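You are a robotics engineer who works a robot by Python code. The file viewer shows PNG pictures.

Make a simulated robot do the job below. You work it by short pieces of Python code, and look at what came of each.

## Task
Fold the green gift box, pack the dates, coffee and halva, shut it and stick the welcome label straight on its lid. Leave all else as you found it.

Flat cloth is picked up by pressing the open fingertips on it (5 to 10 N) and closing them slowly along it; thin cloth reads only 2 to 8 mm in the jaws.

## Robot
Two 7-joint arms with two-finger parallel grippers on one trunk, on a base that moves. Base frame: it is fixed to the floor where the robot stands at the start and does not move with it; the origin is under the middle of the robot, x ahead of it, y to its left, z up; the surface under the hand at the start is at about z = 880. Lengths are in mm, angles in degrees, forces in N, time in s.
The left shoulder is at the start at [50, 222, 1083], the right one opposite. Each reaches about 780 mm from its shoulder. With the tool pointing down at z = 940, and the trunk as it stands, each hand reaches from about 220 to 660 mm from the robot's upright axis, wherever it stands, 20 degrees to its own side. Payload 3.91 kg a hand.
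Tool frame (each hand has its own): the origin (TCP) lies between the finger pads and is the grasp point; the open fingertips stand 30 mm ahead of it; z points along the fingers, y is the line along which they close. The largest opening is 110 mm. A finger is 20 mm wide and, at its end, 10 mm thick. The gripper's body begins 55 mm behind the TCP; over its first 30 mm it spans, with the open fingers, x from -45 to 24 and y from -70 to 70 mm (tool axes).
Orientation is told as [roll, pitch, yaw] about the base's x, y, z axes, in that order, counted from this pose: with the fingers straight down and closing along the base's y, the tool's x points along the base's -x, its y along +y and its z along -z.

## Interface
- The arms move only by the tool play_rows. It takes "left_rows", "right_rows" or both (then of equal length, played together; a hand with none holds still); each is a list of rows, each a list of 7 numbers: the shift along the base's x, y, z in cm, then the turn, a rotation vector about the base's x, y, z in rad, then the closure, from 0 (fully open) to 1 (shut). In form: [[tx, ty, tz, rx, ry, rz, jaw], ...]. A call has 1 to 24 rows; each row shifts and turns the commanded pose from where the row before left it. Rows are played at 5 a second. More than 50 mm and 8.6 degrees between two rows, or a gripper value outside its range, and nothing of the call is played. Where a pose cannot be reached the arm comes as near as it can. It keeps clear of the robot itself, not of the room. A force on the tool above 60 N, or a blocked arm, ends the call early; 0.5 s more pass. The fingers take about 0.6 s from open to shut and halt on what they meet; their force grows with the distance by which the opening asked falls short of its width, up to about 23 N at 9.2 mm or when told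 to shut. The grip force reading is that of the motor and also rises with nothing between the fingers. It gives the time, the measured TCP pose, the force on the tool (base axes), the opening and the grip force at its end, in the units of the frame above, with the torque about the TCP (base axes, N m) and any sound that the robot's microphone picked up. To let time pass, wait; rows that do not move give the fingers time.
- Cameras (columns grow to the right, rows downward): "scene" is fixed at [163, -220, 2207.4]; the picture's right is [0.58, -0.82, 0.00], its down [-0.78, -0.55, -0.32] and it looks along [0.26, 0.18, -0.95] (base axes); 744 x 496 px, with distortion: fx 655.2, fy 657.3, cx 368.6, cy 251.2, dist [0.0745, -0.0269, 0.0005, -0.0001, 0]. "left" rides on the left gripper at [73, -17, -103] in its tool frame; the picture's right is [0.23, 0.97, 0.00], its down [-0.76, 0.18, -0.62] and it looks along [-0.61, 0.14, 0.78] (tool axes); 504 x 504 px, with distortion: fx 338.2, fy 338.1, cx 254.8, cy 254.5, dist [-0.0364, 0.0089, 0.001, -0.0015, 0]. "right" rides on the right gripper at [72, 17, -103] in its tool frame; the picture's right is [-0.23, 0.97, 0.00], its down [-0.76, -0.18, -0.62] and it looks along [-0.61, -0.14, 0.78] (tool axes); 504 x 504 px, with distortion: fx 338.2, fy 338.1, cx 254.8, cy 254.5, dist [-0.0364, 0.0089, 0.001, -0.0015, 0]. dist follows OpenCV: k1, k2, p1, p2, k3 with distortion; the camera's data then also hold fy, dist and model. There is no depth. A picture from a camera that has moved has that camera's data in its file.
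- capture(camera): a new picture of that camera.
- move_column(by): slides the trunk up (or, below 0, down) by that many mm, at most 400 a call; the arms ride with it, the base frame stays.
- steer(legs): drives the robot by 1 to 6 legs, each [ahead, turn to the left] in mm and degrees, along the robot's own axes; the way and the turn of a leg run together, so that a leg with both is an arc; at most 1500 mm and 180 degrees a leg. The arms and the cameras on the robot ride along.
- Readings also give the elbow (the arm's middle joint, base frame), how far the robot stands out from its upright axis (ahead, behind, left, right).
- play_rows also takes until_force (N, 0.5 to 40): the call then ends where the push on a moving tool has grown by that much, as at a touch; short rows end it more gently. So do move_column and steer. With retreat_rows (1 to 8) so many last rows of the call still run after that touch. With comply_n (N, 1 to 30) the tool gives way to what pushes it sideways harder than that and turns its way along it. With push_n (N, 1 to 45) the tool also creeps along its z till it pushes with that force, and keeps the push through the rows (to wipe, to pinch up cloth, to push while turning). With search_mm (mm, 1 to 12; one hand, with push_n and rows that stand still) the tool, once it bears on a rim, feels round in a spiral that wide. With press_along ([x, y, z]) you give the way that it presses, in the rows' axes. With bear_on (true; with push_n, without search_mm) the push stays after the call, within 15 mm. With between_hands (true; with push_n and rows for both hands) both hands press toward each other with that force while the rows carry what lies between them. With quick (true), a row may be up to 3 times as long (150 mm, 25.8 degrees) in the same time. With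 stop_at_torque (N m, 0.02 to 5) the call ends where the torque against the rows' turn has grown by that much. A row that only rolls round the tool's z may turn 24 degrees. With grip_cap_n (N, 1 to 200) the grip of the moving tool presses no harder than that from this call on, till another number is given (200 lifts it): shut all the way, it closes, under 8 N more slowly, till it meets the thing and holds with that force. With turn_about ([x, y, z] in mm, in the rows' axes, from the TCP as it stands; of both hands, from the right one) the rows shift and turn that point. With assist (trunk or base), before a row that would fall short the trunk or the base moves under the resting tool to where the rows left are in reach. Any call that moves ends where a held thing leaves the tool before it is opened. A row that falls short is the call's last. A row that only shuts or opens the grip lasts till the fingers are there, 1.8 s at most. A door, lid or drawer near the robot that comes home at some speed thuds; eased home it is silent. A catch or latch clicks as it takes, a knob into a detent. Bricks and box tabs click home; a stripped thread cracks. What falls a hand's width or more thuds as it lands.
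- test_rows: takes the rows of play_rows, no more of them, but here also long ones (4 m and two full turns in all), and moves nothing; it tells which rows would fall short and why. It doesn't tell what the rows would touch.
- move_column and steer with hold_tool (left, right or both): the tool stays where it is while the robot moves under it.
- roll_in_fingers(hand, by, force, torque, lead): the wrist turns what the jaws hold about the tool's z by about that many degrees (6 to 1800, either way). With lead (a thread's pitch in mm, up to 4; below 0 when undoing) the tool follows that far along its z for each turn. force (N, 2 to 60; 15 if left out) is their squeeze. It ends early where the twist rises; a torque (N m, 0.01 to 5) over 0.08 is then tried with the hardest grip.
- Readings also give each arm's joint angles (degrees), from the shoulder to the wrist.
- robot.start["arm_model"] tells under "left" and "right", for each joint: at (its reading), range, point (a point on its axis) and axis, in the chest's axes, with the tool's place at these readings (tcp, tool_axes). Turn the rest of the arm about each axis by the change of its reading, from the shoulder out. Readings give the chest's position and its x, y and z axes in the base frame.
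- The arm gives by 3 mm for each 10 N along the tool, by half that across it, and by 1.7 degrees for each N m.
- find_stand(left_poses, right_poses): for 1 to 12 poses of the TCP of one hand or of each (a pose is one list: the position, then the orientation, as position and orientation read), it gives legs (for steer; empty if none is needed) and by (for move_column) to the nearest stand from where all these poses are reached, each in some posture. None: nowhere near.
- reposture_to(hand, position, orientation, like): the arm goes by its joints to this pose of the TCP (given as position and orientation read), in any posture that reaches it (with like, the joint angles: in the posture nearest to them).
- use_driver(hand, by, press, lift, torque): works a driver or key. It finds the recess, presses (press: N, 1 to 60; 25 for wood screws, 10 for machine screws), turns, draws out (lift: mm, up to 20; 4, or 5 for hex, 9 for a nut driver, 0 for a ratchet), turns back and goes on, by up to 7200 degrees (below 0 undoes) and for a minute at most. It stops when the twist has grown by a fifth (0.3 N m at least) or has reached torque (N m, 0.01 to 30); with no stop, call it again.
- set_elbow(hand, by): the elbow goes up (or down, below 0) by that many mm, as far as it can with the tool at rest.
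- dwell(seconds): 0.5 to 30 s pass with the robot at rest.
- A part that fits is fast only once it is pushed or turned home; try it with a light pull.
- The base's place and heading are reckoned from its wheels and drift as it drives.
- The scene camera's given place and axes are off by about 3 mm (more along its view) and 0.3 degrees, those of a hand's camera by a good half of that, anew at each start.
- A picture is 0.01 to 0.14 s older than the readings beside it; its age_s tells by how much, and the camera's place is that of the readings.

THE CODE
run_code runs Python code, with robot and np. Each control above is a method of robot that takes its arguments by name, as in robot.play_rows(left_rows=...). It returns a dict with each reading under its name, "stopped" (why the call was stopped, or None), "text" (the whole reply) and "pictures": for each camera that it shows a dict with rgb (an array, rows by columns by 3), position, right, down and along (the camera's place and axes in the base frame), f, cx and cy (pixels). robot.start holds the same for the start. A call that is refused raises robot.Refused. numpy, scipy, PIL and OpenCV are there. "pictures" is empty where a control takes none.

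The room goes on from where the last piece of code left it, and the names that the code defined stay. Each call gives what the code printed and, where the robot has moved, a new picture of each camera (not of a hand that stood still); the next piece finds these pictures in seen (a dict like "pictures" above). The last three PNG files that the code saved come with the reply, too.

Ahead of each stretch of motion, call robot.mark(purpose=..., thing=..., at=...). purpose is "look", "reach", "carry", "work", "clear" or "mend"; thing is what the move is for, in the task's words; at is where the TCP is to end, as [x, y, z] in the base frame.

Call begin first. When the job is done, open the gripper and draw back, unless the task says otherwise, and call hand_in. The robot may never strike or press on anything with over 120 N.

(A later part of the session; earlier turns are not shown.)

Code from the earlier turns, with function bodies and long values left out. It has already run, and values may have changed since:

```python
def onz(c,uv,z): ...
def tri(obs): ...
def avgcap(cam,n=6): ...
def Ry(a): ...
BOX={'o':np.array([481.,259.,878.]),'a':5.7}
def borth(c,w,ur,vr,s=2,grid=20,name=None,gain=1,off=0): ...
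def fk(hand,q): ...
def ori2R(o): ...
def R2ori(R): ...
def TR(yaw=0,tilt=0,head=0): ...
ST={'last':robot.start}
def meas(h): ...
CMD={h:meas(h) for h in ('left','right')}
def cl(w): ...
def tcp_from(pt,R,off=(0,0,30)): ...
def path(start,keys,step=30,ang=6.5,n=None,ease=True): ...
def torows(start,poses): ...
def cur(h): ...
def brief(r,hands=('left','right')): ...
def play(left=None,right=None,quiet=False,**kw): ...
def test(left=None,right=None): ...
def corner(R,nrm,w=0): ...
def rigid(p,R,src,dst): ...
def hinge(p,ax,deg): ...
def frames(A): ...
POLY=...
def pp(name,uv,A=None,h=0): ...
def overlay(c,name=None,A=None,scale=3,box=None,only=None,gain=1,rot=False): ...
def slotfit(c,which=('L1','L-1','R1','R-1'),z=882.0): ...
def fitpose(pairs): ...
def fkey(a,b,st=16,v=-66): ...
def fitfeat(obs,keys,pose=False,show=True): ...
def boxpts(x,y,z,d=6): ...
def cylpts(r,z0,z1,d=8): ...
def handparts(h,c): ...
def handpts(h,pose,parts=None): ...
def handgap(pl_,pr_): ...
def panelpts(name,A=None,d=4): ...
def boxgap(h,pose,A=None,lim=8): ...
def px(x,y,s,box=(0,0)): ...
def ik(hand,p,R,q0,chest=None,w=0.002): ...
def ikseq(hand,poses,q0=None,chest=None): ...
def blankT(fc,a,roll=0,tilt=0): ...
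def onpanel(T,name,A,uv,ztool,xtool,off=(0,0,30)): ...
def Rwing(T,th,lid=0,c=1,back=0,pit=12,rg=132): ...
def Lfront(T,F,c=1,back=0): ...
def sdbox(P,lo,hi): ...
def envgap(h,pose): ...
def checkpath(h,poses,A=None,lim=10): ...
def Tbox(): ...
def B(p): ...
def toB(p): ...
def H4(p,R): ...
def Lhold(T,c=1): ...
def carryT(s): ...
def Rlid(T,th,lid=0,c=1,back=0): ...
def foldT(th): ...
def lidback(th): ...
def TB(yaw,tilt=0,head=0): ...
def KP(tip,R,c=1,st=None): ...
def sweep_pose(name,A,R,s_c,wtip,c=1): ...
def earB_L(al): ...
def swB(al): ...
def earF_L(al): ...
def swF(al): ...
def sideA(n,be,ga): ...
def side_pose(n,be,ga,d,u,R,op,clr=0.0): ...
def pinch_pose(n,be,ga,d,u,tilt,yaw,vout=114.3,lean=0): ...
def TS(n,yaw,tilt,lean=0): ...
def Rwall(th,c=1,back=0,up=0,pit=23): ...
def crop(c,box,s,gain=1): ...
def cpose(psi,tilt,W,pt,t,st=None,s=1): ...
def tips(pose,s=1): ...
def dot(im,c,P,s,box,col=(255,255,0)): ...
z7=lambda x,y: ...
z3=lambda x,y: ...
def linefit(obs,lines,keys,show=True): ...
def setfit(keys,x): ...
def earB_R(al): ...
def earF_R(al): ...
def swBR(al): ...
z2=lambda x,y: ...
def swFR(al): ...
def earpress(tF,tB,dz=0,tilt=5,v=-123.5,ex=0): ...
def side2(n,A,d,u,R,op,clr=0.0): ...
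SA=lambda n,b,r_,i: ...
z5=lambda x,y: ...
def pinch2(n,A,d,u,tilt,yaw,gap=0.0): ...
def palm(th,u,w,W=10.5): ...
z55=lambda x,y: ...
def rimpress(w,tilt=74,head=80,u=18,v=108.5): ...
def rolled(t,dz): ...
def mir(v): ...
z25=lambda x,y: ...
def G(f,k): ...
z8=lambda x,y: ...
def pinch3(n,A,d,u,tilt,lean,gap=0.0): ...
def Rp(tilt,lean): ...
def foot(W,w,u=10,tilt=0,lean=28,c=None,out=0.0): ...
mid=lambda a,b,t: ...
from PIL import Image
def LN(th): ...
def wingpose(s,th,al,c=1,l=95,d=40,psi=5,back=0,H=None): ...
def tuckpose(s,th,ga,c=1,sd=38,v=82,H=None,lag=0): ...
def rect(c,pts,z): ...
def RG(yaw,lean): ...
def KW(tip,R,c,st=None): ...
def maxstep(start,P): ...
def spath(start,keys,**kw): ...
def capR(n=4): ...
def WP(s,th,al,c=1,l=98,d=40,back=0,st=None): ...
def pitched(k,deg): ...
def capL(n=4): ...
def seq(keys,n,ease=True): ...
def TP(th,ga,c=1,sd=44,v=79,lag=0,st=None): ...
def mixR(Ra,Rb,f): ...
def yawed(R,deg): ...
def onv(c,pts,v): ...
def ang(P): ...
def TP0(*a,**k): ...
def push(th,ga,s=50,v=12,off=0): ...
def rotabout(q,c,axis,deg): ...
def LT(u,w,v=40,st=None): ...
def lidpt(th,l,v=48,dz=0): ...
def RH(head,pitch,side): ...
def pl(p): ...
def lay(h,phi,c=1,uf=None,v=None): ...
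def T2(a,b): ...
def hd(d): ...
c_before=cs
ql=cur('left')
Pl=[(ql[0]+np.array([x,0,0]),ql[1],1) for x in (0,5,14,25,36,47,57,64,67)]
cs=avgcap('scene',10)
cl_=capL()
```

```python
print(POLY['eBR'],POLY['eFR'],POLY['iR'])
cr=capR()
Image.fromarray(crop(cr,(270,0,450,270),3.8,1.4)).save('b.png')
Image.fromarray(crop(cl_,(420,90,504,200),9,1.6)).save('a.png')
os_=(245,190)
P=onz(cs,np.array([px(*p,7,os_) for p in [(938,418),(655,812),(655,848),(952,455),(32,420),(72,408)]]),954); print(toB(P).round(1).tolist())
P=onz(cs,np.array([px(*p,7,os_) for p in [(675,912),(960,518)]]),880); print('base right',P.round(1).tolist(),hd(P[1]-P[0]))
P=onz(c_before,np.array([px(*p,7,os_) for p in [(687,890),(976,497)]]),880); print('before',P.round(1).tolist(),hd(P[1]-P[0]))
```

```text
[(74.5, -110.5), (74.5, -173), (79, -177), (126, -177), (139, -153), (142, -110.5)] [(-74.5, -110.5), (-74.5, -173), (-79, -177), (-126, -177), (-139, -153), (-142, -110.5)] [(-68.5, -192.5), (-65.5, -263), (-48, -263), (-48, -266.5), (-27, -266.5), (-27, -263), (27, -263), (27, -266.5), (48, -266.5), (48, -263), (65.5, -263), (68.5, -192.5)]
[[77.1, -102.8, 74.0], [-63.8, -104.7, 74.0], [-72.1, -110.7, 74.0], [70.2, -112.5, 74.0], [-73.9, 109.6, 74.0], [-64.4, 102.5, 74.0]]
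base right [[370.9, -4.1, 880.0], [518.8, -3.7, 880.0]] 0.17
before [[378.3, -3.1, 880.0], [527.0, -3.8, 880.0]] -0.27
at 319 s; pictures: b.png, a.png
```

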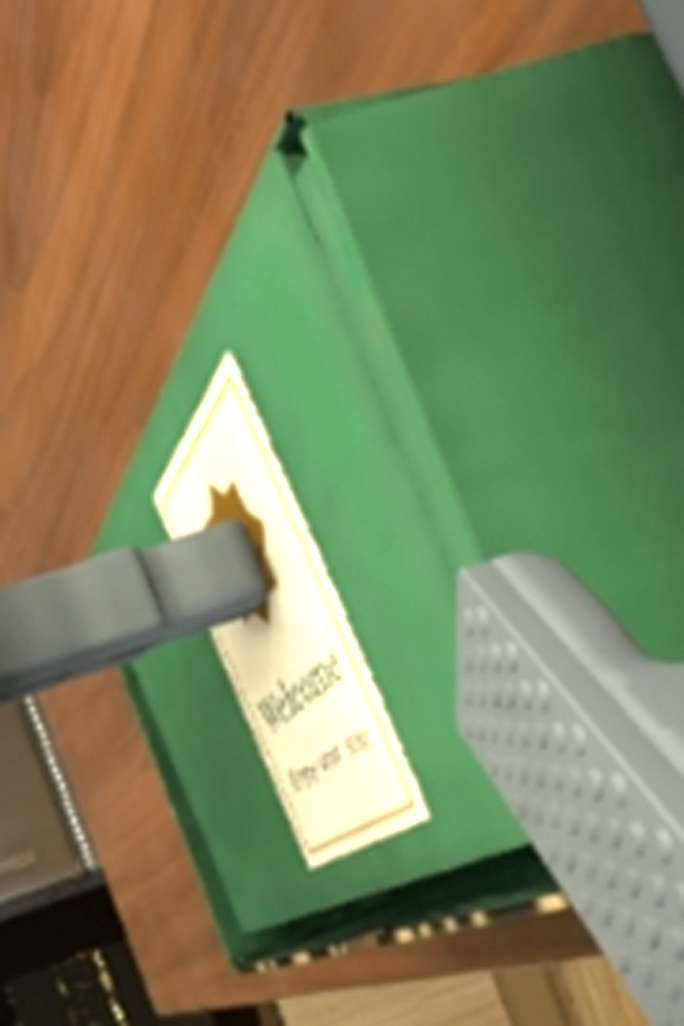

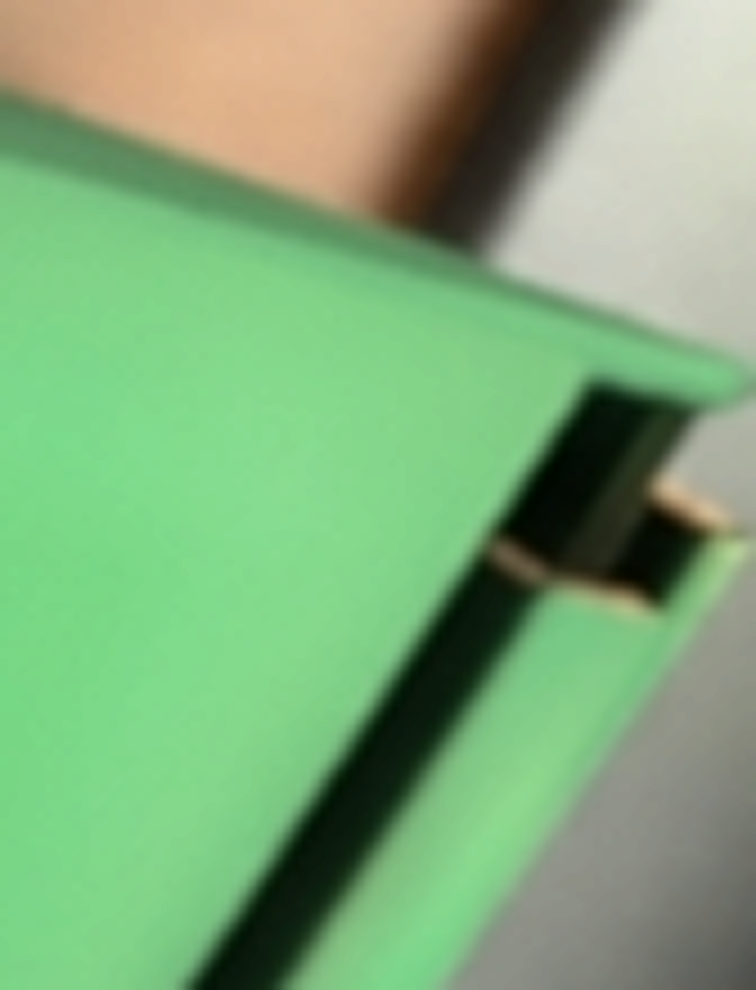

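```python
CMD['left']=meas('left'); ql=cur('left')
Pl=[(ql[0]+np.array([-x,0,0]),ql[1],1) for x in (0,1.5,4,7,10,12)]
robot.mark(purpose='mend',thing='gift box: right its back wall',at=[float(x) for x in Pl[-1][0]])
r=play(Pl,None,push_n=17)
cs=avgcap('scene',10); cl_=capL()
Image.fromarray(crop(cs,(245,190,395,325),7,1.15)).save('c.png')
Image.fromarray(crop(cl_,(420,90,504,200),9,1.6)).save('a.png')
```

```text
t 320.6 stopped: None
  left tcp [459.3  90.9 986.2] ori [0.3, 1.1, -180.0] tipB [ 16.8 -18.9  76.2] F [5.4, 1.1, 17.5] T [0.06, -0.37, 0.01] w 0.0 g 17.4 err [0. 0. 0.]
     q [120.0, 18.0, -119.1, 78.3, -58.6, 78.4, 50.0] elb [256.1, 299.0, 1215.8]
  >> left joints allow a turn about the tool's z of: [220.0, -130.0]
  chest [-46.8, -0.4, 1080.9]
at 321 s; pictures: scene, left, c.png, a.png
```

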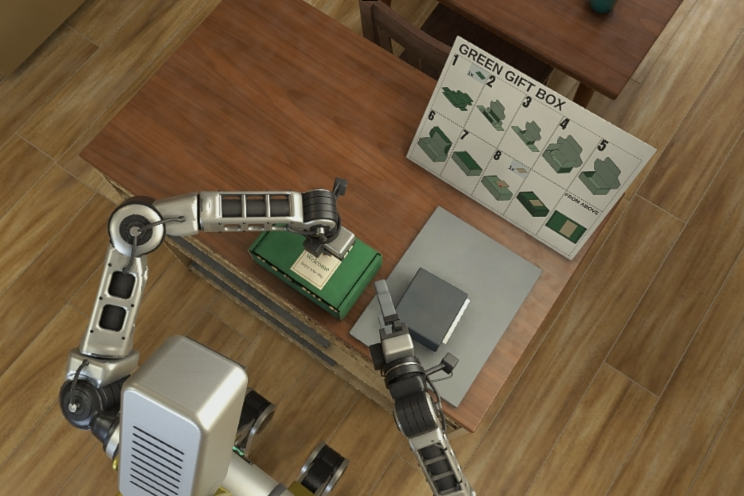

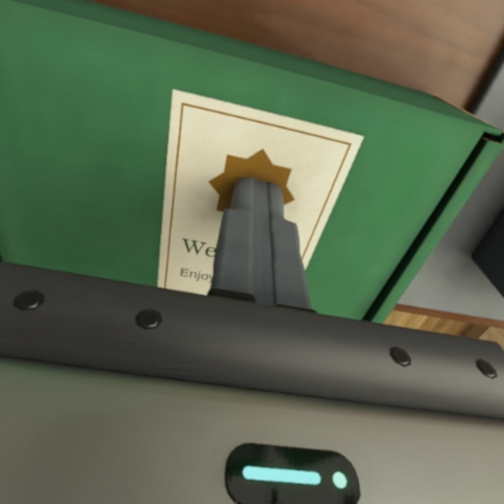

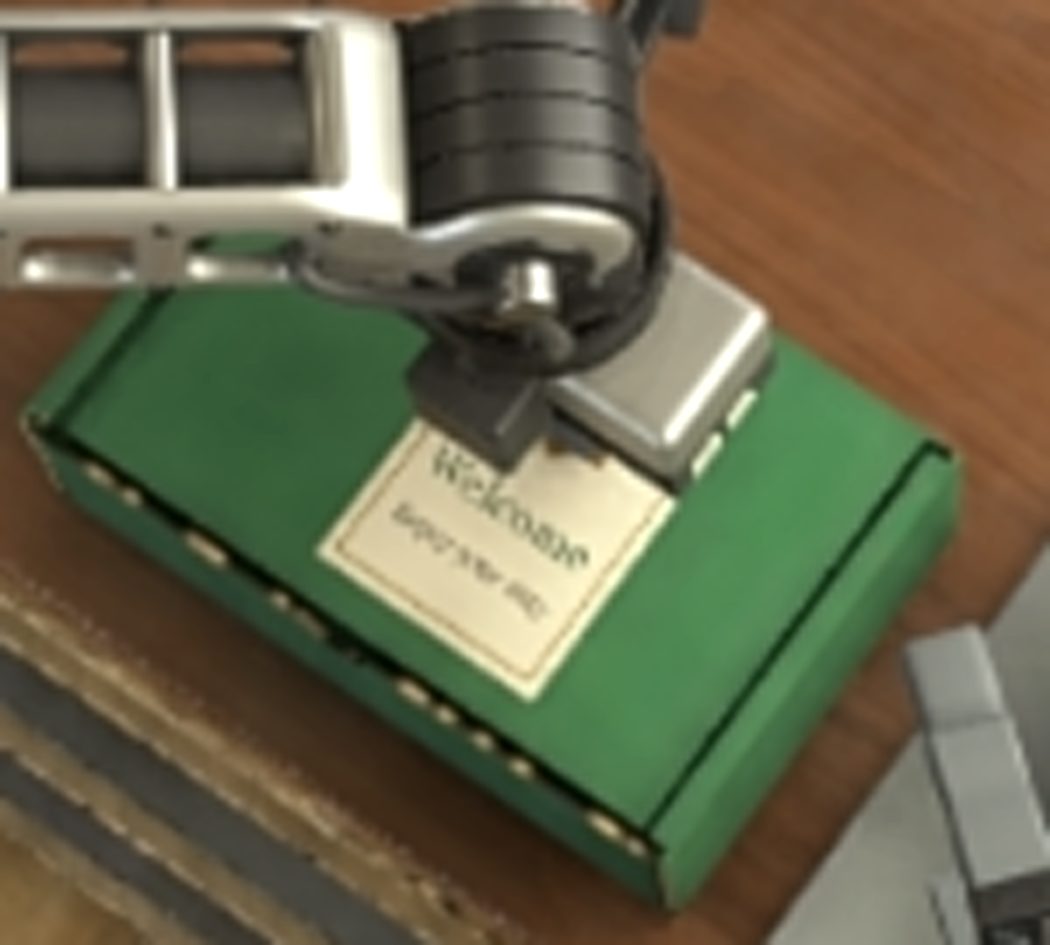

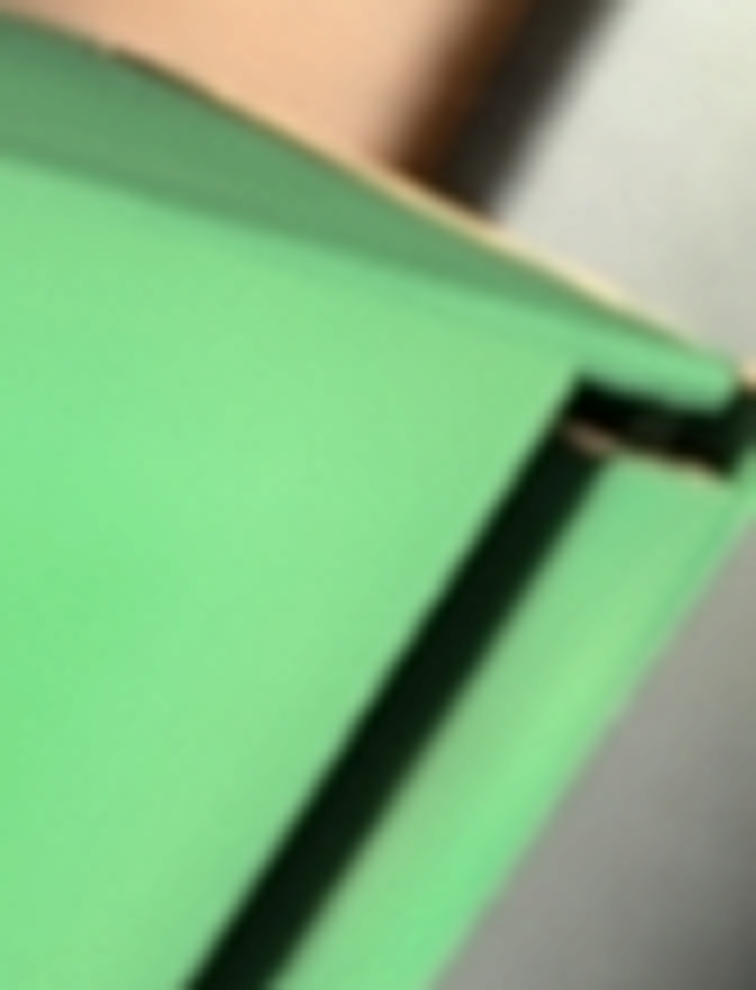

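```python
ql=cur('left')
Pl=[(ql[0]+np.array([-x,0,0]),ql[1],1) for x in (1.5,3.5,4)]
r=play(Pl,None,push_n=17)
cl_=capL(); Image.fromarray(crop(cl_,(420,90,504,200),9,1.6)).save('a.png')
ql=cur('left')
Pl=[(ql[0]+np.array([x,0,z]),ql[1],1) for x,z in ((1,5),(1,11),(-4,15),(-14,15))]
robot.mark(purpose='reach',thing='front end of the welcome label',at=[float(x) for x in Pl[-1][0]])
r=play(Pl,None)
cs=avgcap('scene',10); cl_=capL()
Image.fromarray(crop(cs,(245,190,395,325),7,1.15)).save('c.png')
Image.fromarray(crop(cl_,(0,0,504,330),2,1.2)).save('b.png')
```

```text
t 321.3 stopped: None
  left tcp [456.5  90.1 984.3] ori [0.3, 1.4, -179.8] tipB [ 14.1 -19.7  74.3] F [8.2, -0.5, 17.0] T [0.02, -0.35, -0.03] w 0.0 g 17.3 err [0. 0. 0.]
     q [120.3, 18.4, -119.1, 79.4, -58.8, 78.0, 50.6] elb [256.2, 296.6, 1218.9]
  >> left joints allow a turn about the tool's z of: [230.0, -130.0]
  chest [-46.4, -0.6, 1080.9]
t 322.6 stopped: None
  left tcp [438.6  93.2 991.3] ori [0.1, 0.0, -179.7] tipB [ -4.5 -16.5  81.3] F [0.6, -0.5, 0.4] T [-0.01, 0.02, 0.0] w 0.0 g 17.4 err [-3.9  3.1 -8. ]
     q [122.1, 20.0, -118.6, 83.5, -57.8, 79.0, 52.7] elb [253.5, 312.6, 1224.7]
  >> left joints allow a turn about the tool's z of: [230.0, -130.0]
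  chest [-45.6, 0.8, 1080.6]
at 323 s; pictures: scene, left, a.png, c.png, b.png
```

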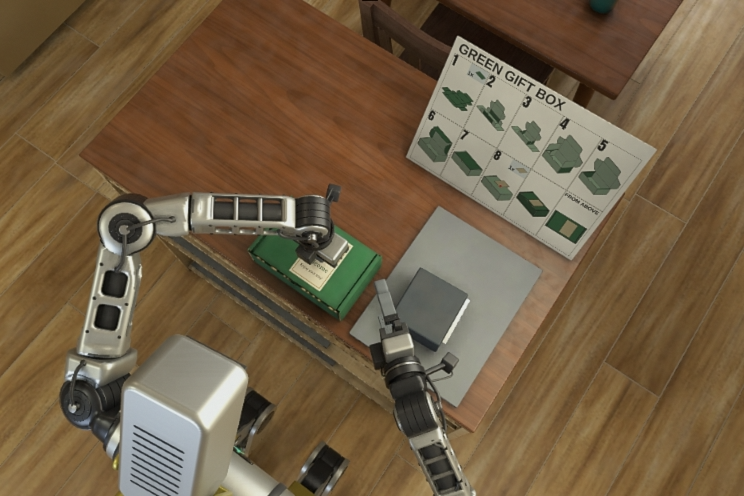

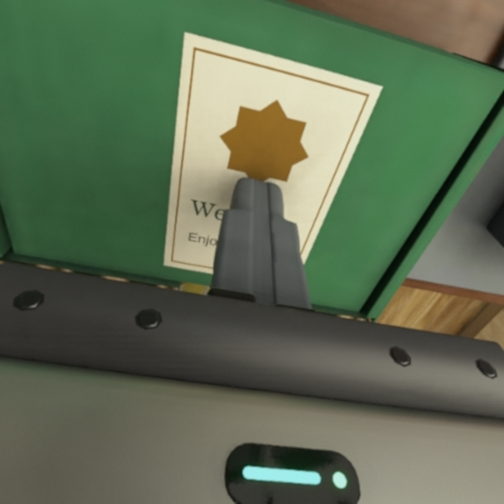

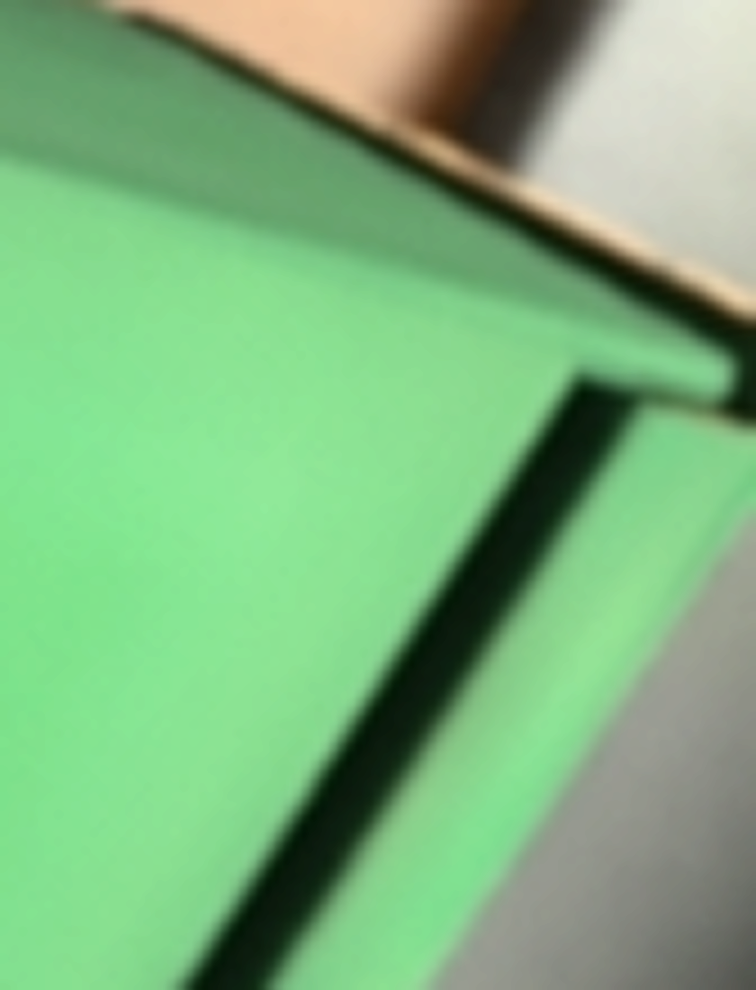

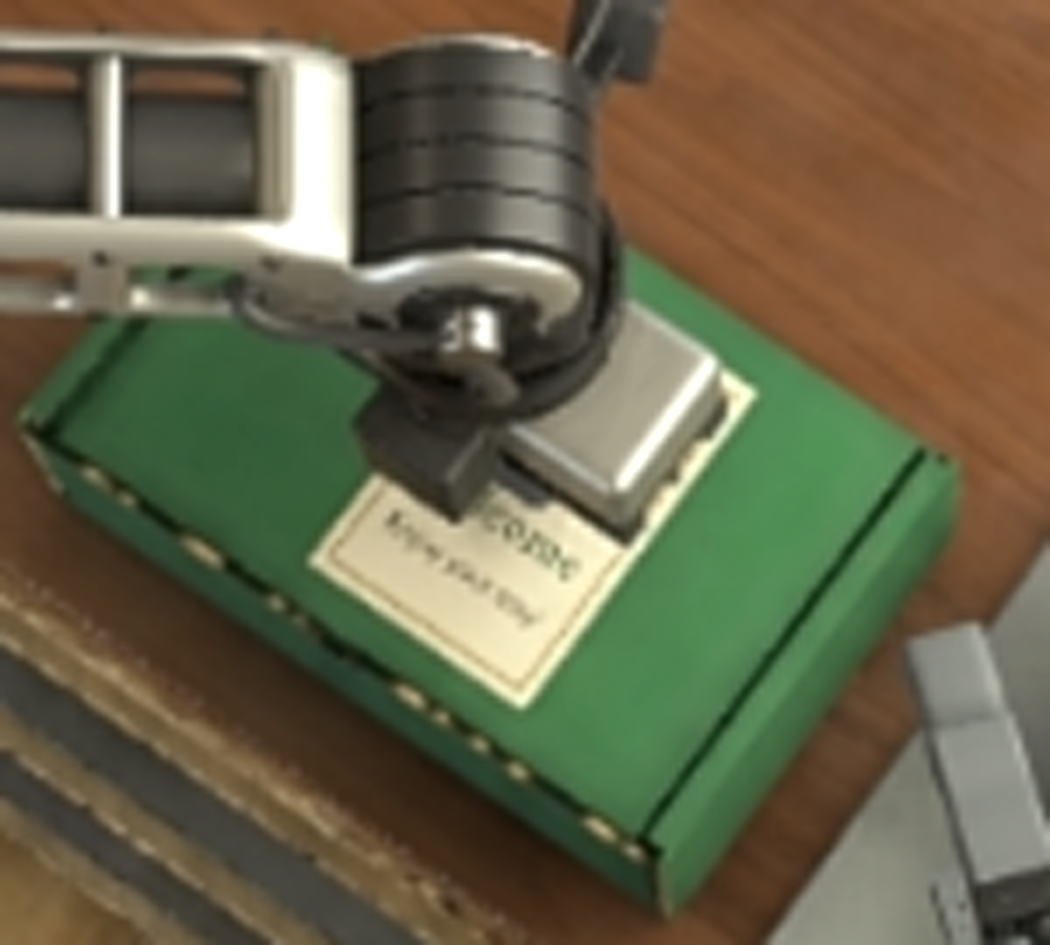

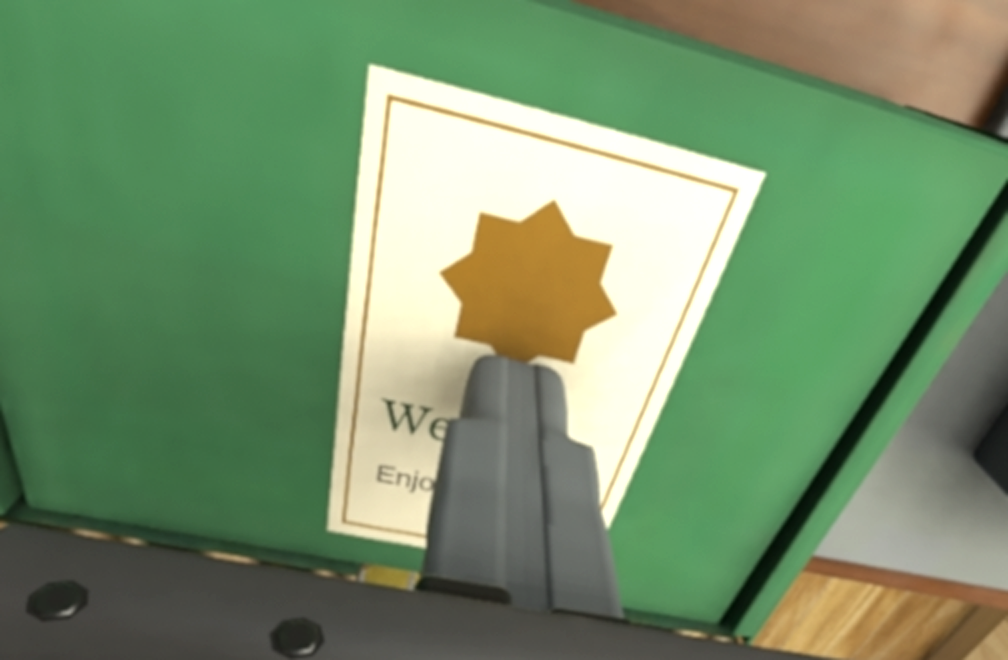

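```python
CMD['left']=meas('left'); ql=cur('left'); BOX['o'][:2]=(434.8,109.4); BOX['a']=0.2
Pl=spath(ql,[(np.array([410,91,993]),ql[1],1,14),(np.array([399,90.3,990]),ql[1],1,8),(np.array([398.5,90.2,985]),ql[1],1,5)])
robot.mark(purpose='work',thing='press the front end of the welcome label down',at=[398.5,90.2,983])
r=play(Pl,None,quiet=True)
r=play([cur('left')]*4,None,push_n=10)
cr=capR(); Image.fromarray(crop(cr,(270,0,450,290),3.6,1.4)).save('b.png')
```

```text
t 325.2 stopped: None
  left tcp [398.5  88.1 982.5] ori [0.1, 0.5, -179.8] tipB [-36.1 -21.2  72.5] F [-1.6, 1.8, 10.6] T [0.06, -0.04, -0.02] w 0.0 g 17.8 err [0. 0. 0.]
     q [124.4, 23.1, -118.6, 94.7, -59.2, 75.7, 59.8] elb [239.5, 321.7, 1234.2]
  >> left joints allow a turn about the tool's z of: [240.0, -130.0]
  chest [-46.4, 0.7, 1081.1]
at 325 s; pictures: scene, left, b.png
```

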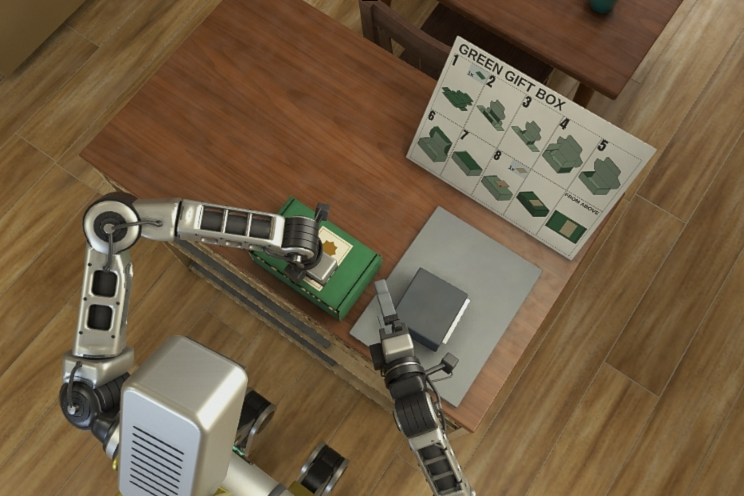

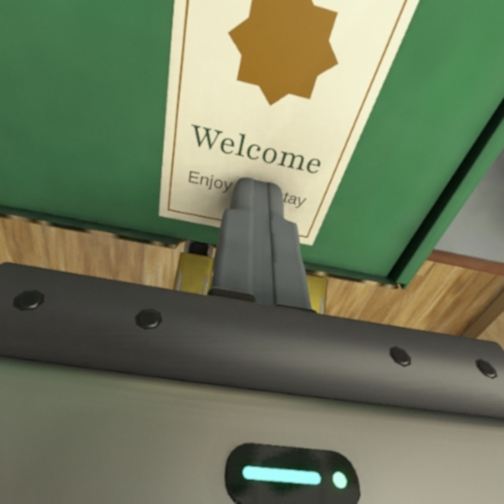

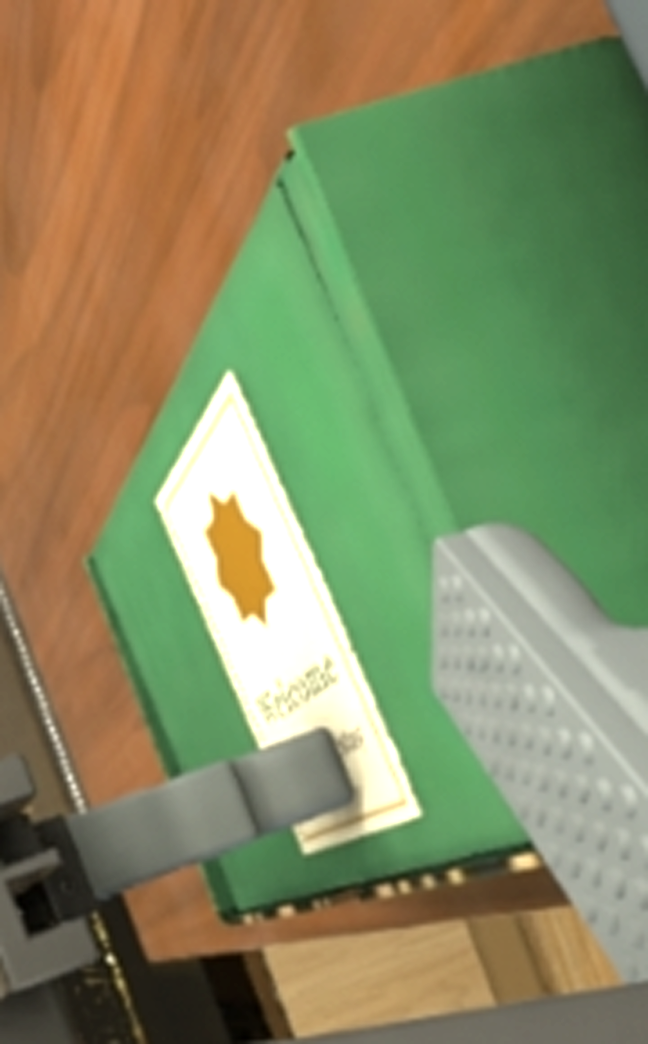

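```python
ql=cur('left'); p,R=ql[:2]
ks=[(p+[0,0,22],R,1,12),(p+[0,45,85],R,cl(50),32),(np.array([405,300,1110.]),R,0,40)]
Pl=spath(ql,ks)
t=robot.test_rows(left_rows=torows(CMD['left'],Pl)); print(t['text'])
if 'every row is in reach' in t['text']:
    robot.mark(purpose='clear',thing='gift box with its label',at=[405,300,1110])
    r=play(Pl,None)
    cs1=avgcap('scene',12); cr1=capR(); cl_=capL()
    r=robot.dwell(seconds=3); ST['last']=r; brief(r)
    cs=avgcap('scene',12); cr=capR()
    Image.fromarray(crop(cs,(240,185,395,330),7,1.15)).save('c.png')
    Image.fromarray(crop(cr,(270,0,450,290),3.6,1.4)).save('b.png')
    Image.fromarray(crop(cl_,(250,0,504,300),3.4,1.3)).save('a.png')
    d=np.abs(cs['rgb'].astype(float)-cs1['rgb'].astype(float))[185:330,240:395].mean(2); print('change scene',d.max().round(1),d.mean().round(2))
    d=np.abs(cr['rgb'].astype(float)-cr1['rgb'].astype(float))[0:270,280:390].mean(2); print('change right',d.max().round(1),d.mean().round(2))
```

```text
every row is in reach
t 327.8 stopped: None
  left tcp [ 405.2  301.3 1106.1] ori [0.1, 0.0, -180.0] tipB [-28.9 191.9 196.1] F [0.1, -0.9, 0.0] T [0.03, -0.02, -0.03] w 109.9 g 0.0 err [ 0.2  1.3 -3.9]
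     q [136.5, 47.8, -118.3, 83.8, -61.3, 101.5, 31.2] elb [160.0, 431.0, 1229.2]
  >> left joints allow a turn about the tool's z of: [200.0, -150.0]
  chest [-46.4, 0.2, 1080.3]
t 330.8 stopped: None
  left tcp [ 405.4  300.9 1105.4] ori [0.1, 0.0, -180.0] tipB [-28.7 191.5 195.4] F [-0.3, 0.1, 0.5] T [0.01, 0.03, 0.01] w 109.9 g 0.0 err [ 0.4  0.9 -4.6]
     q [136.5, 47.7, -118.3, 83.8, -61.3, 101.4, 31.3] elb [160.0, 431.0, 1229.2]
  right tcp [ 395.9  -90.5 1070. ] ori [-74.1, 0.0, 139.9] tipB [ -20.9 -177.8  181.8] F [-0.3, -0.3, -0.1] T [-0.01, 0.01, 0.0] w 110.1 g 0.0 err [-0.6  1.6  1.7]
     q [42.3, 41.3, -22.5, 131.6, 62.9, -61.5, -77.5] elb [173.0, -411.2, 924.7]
  chest [-46.4, 0.2, 1080.3]
change scene 28.0 0.37
change right 40.3 4.65
at 331 s; pictures: scene, left, c.png, b.png, a.png
```

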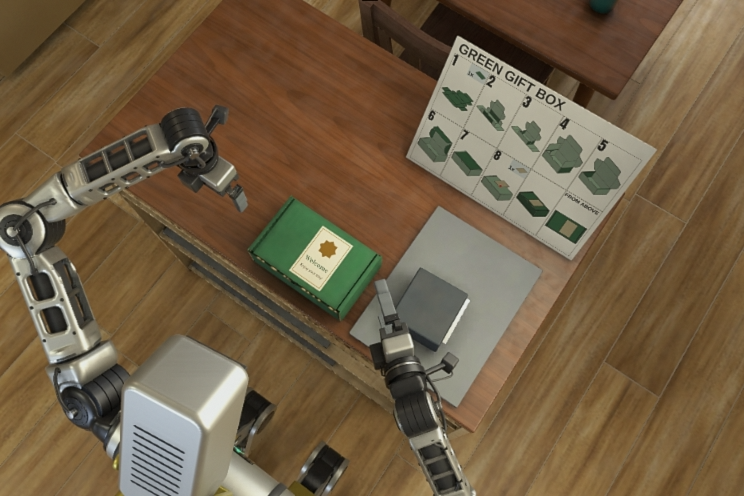

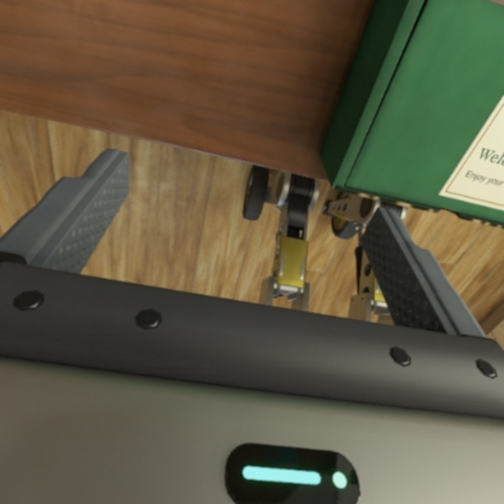

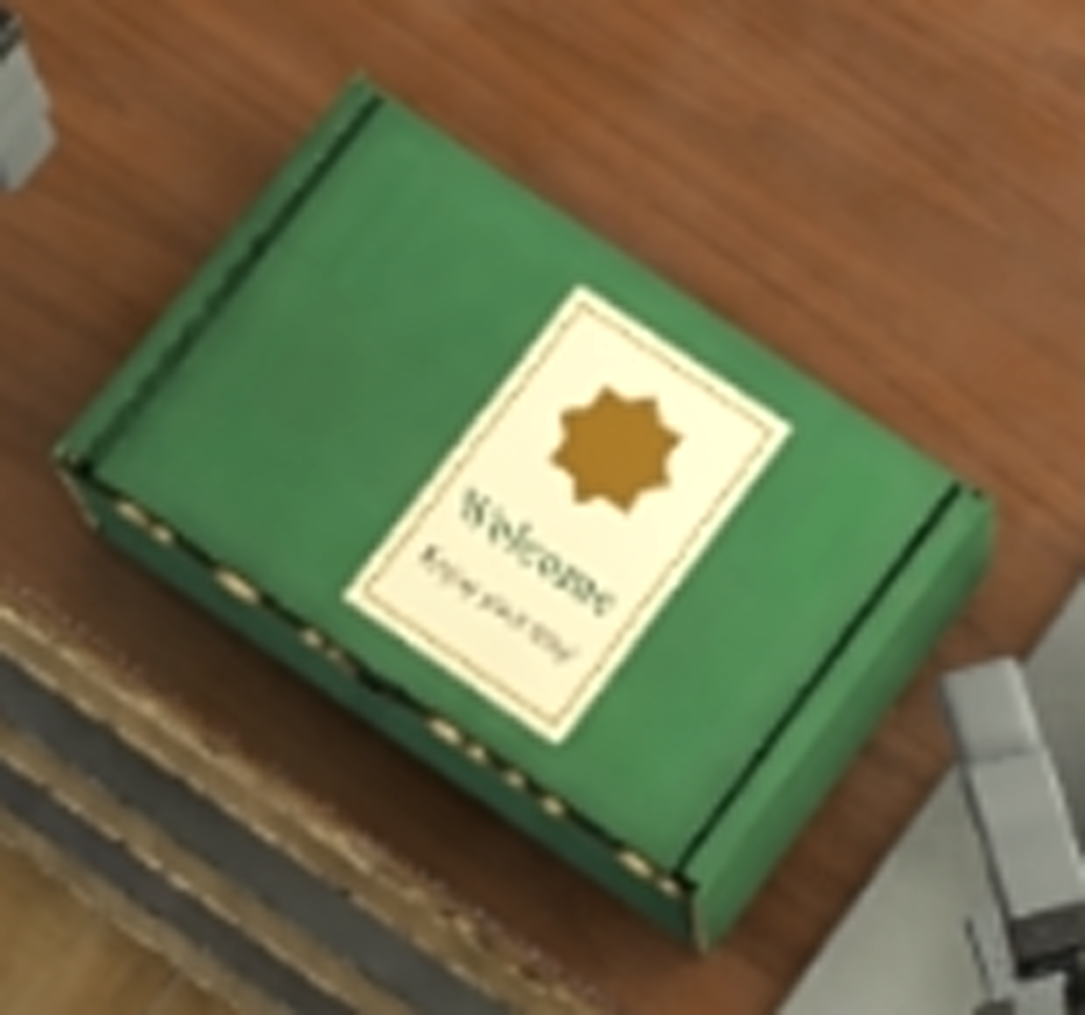

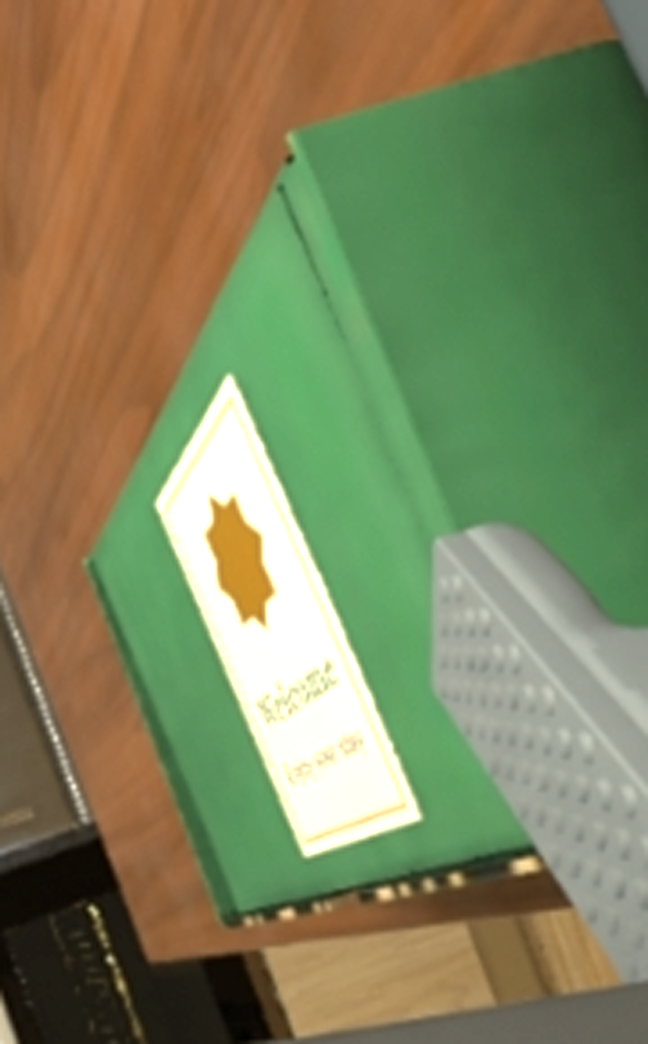

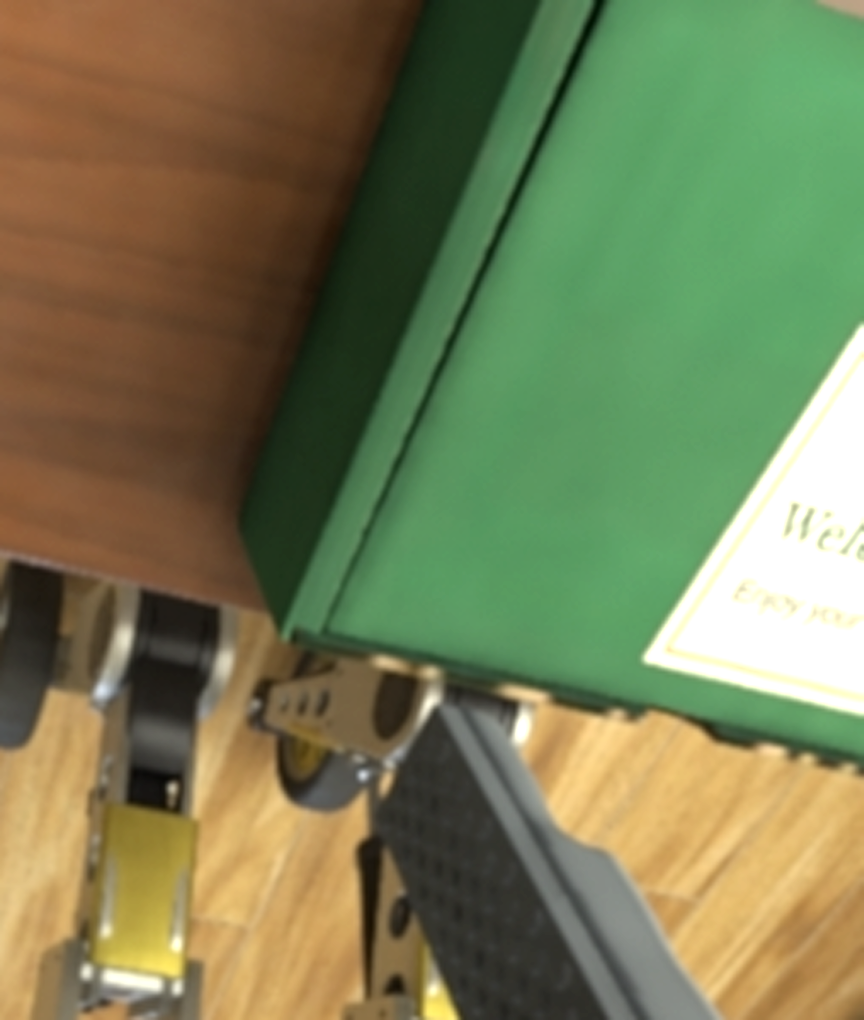

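```python
o=(240,185)
Lq=onz(cs,np.array([px(*p,7,o) for p in [(580,284),(794,429),(558,746),(343,598)]]),954)
Bq=onz(cs,np.array([px(*p,7,o) for p in [(381,97),(958,484),(680,873),(85,462)]]),954)
ax_=lambda Q:(Q[0]+Q[1]-Q[2]-Q[3])/2
print('label axis',hd(ax_(Lq)),'lid axis',hd(ax_(Bq)),'label centre from lid centre',(Lq.mean(0)-Bq.mean(0)).round(1))
for a,b in (((580,284),(157,510)),((794,429),(230,373)),((558,746),(422,820)),((343,598),(306,858))):
    print(toB(tri([(cs,px(*a,7,o)),(cr,px(*b,3.6,(270,0)))])[0]).round(1))
print(envgap('right',meas('right')+(0,)),boxgap('right',meas('right')+(0,),lim=120)[0][:3],boxgap('left',meas('left')+(0,),lim=150)[0][:3])
s0=robot.start['pictures']['scene']['rgb']
Image.fromarray(np.vstack([np.clip(s0,0,255).astype(np.uint8),np.clip(cs['rgb'],0,255).astype(np.uint8)])).save('a.png')
```

```text
label axis 0.45 lid axis 0.19 label centre from lid centre [ -1.8 -17.6   0. ]
[60.9 19.6 77.4]
[ 61.2 -57.4  77.2]
[-52.7 -56.1  72.6]
[-52.4  20.   72.7]
{'stand': 40, 'table': 119, 'tray': 99, 'card': 365} [('finger', 'F', 93.7), ('finger', 'lid', 94.1), ('finger', 'tuck', 102.2)] [('finger', 'F', 128.3), ('finger', 'lid', 123.8), ('finger', 'tuck', 129.0)]
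at 331 s; pictures: a.png
```

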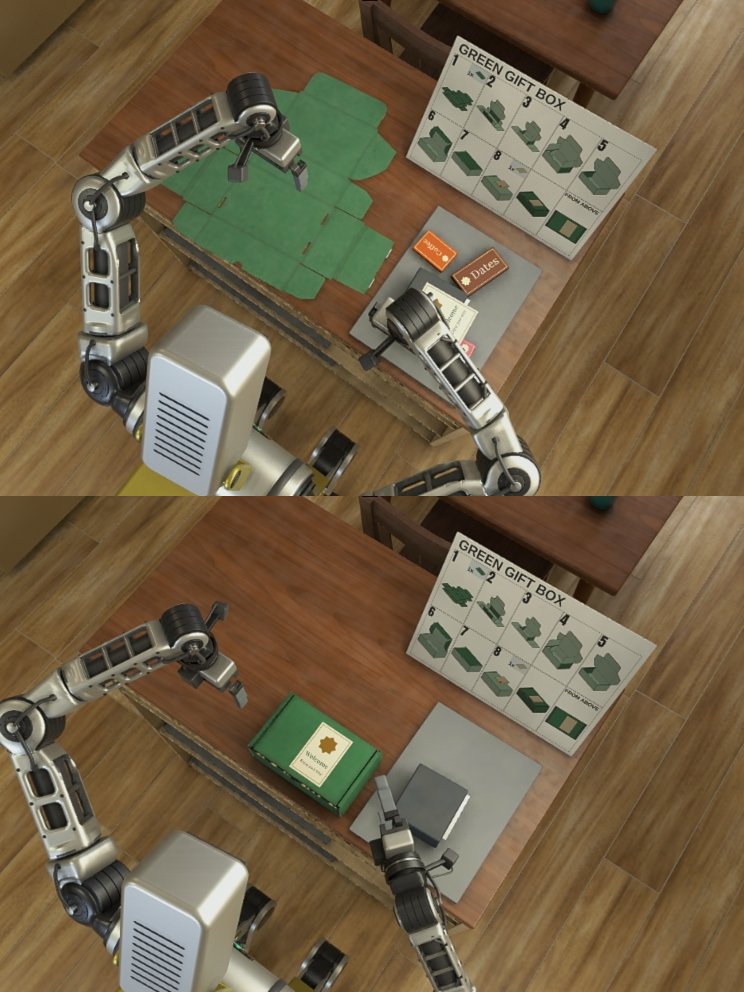

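Request:
hand_in()

```text
Handed in.
```

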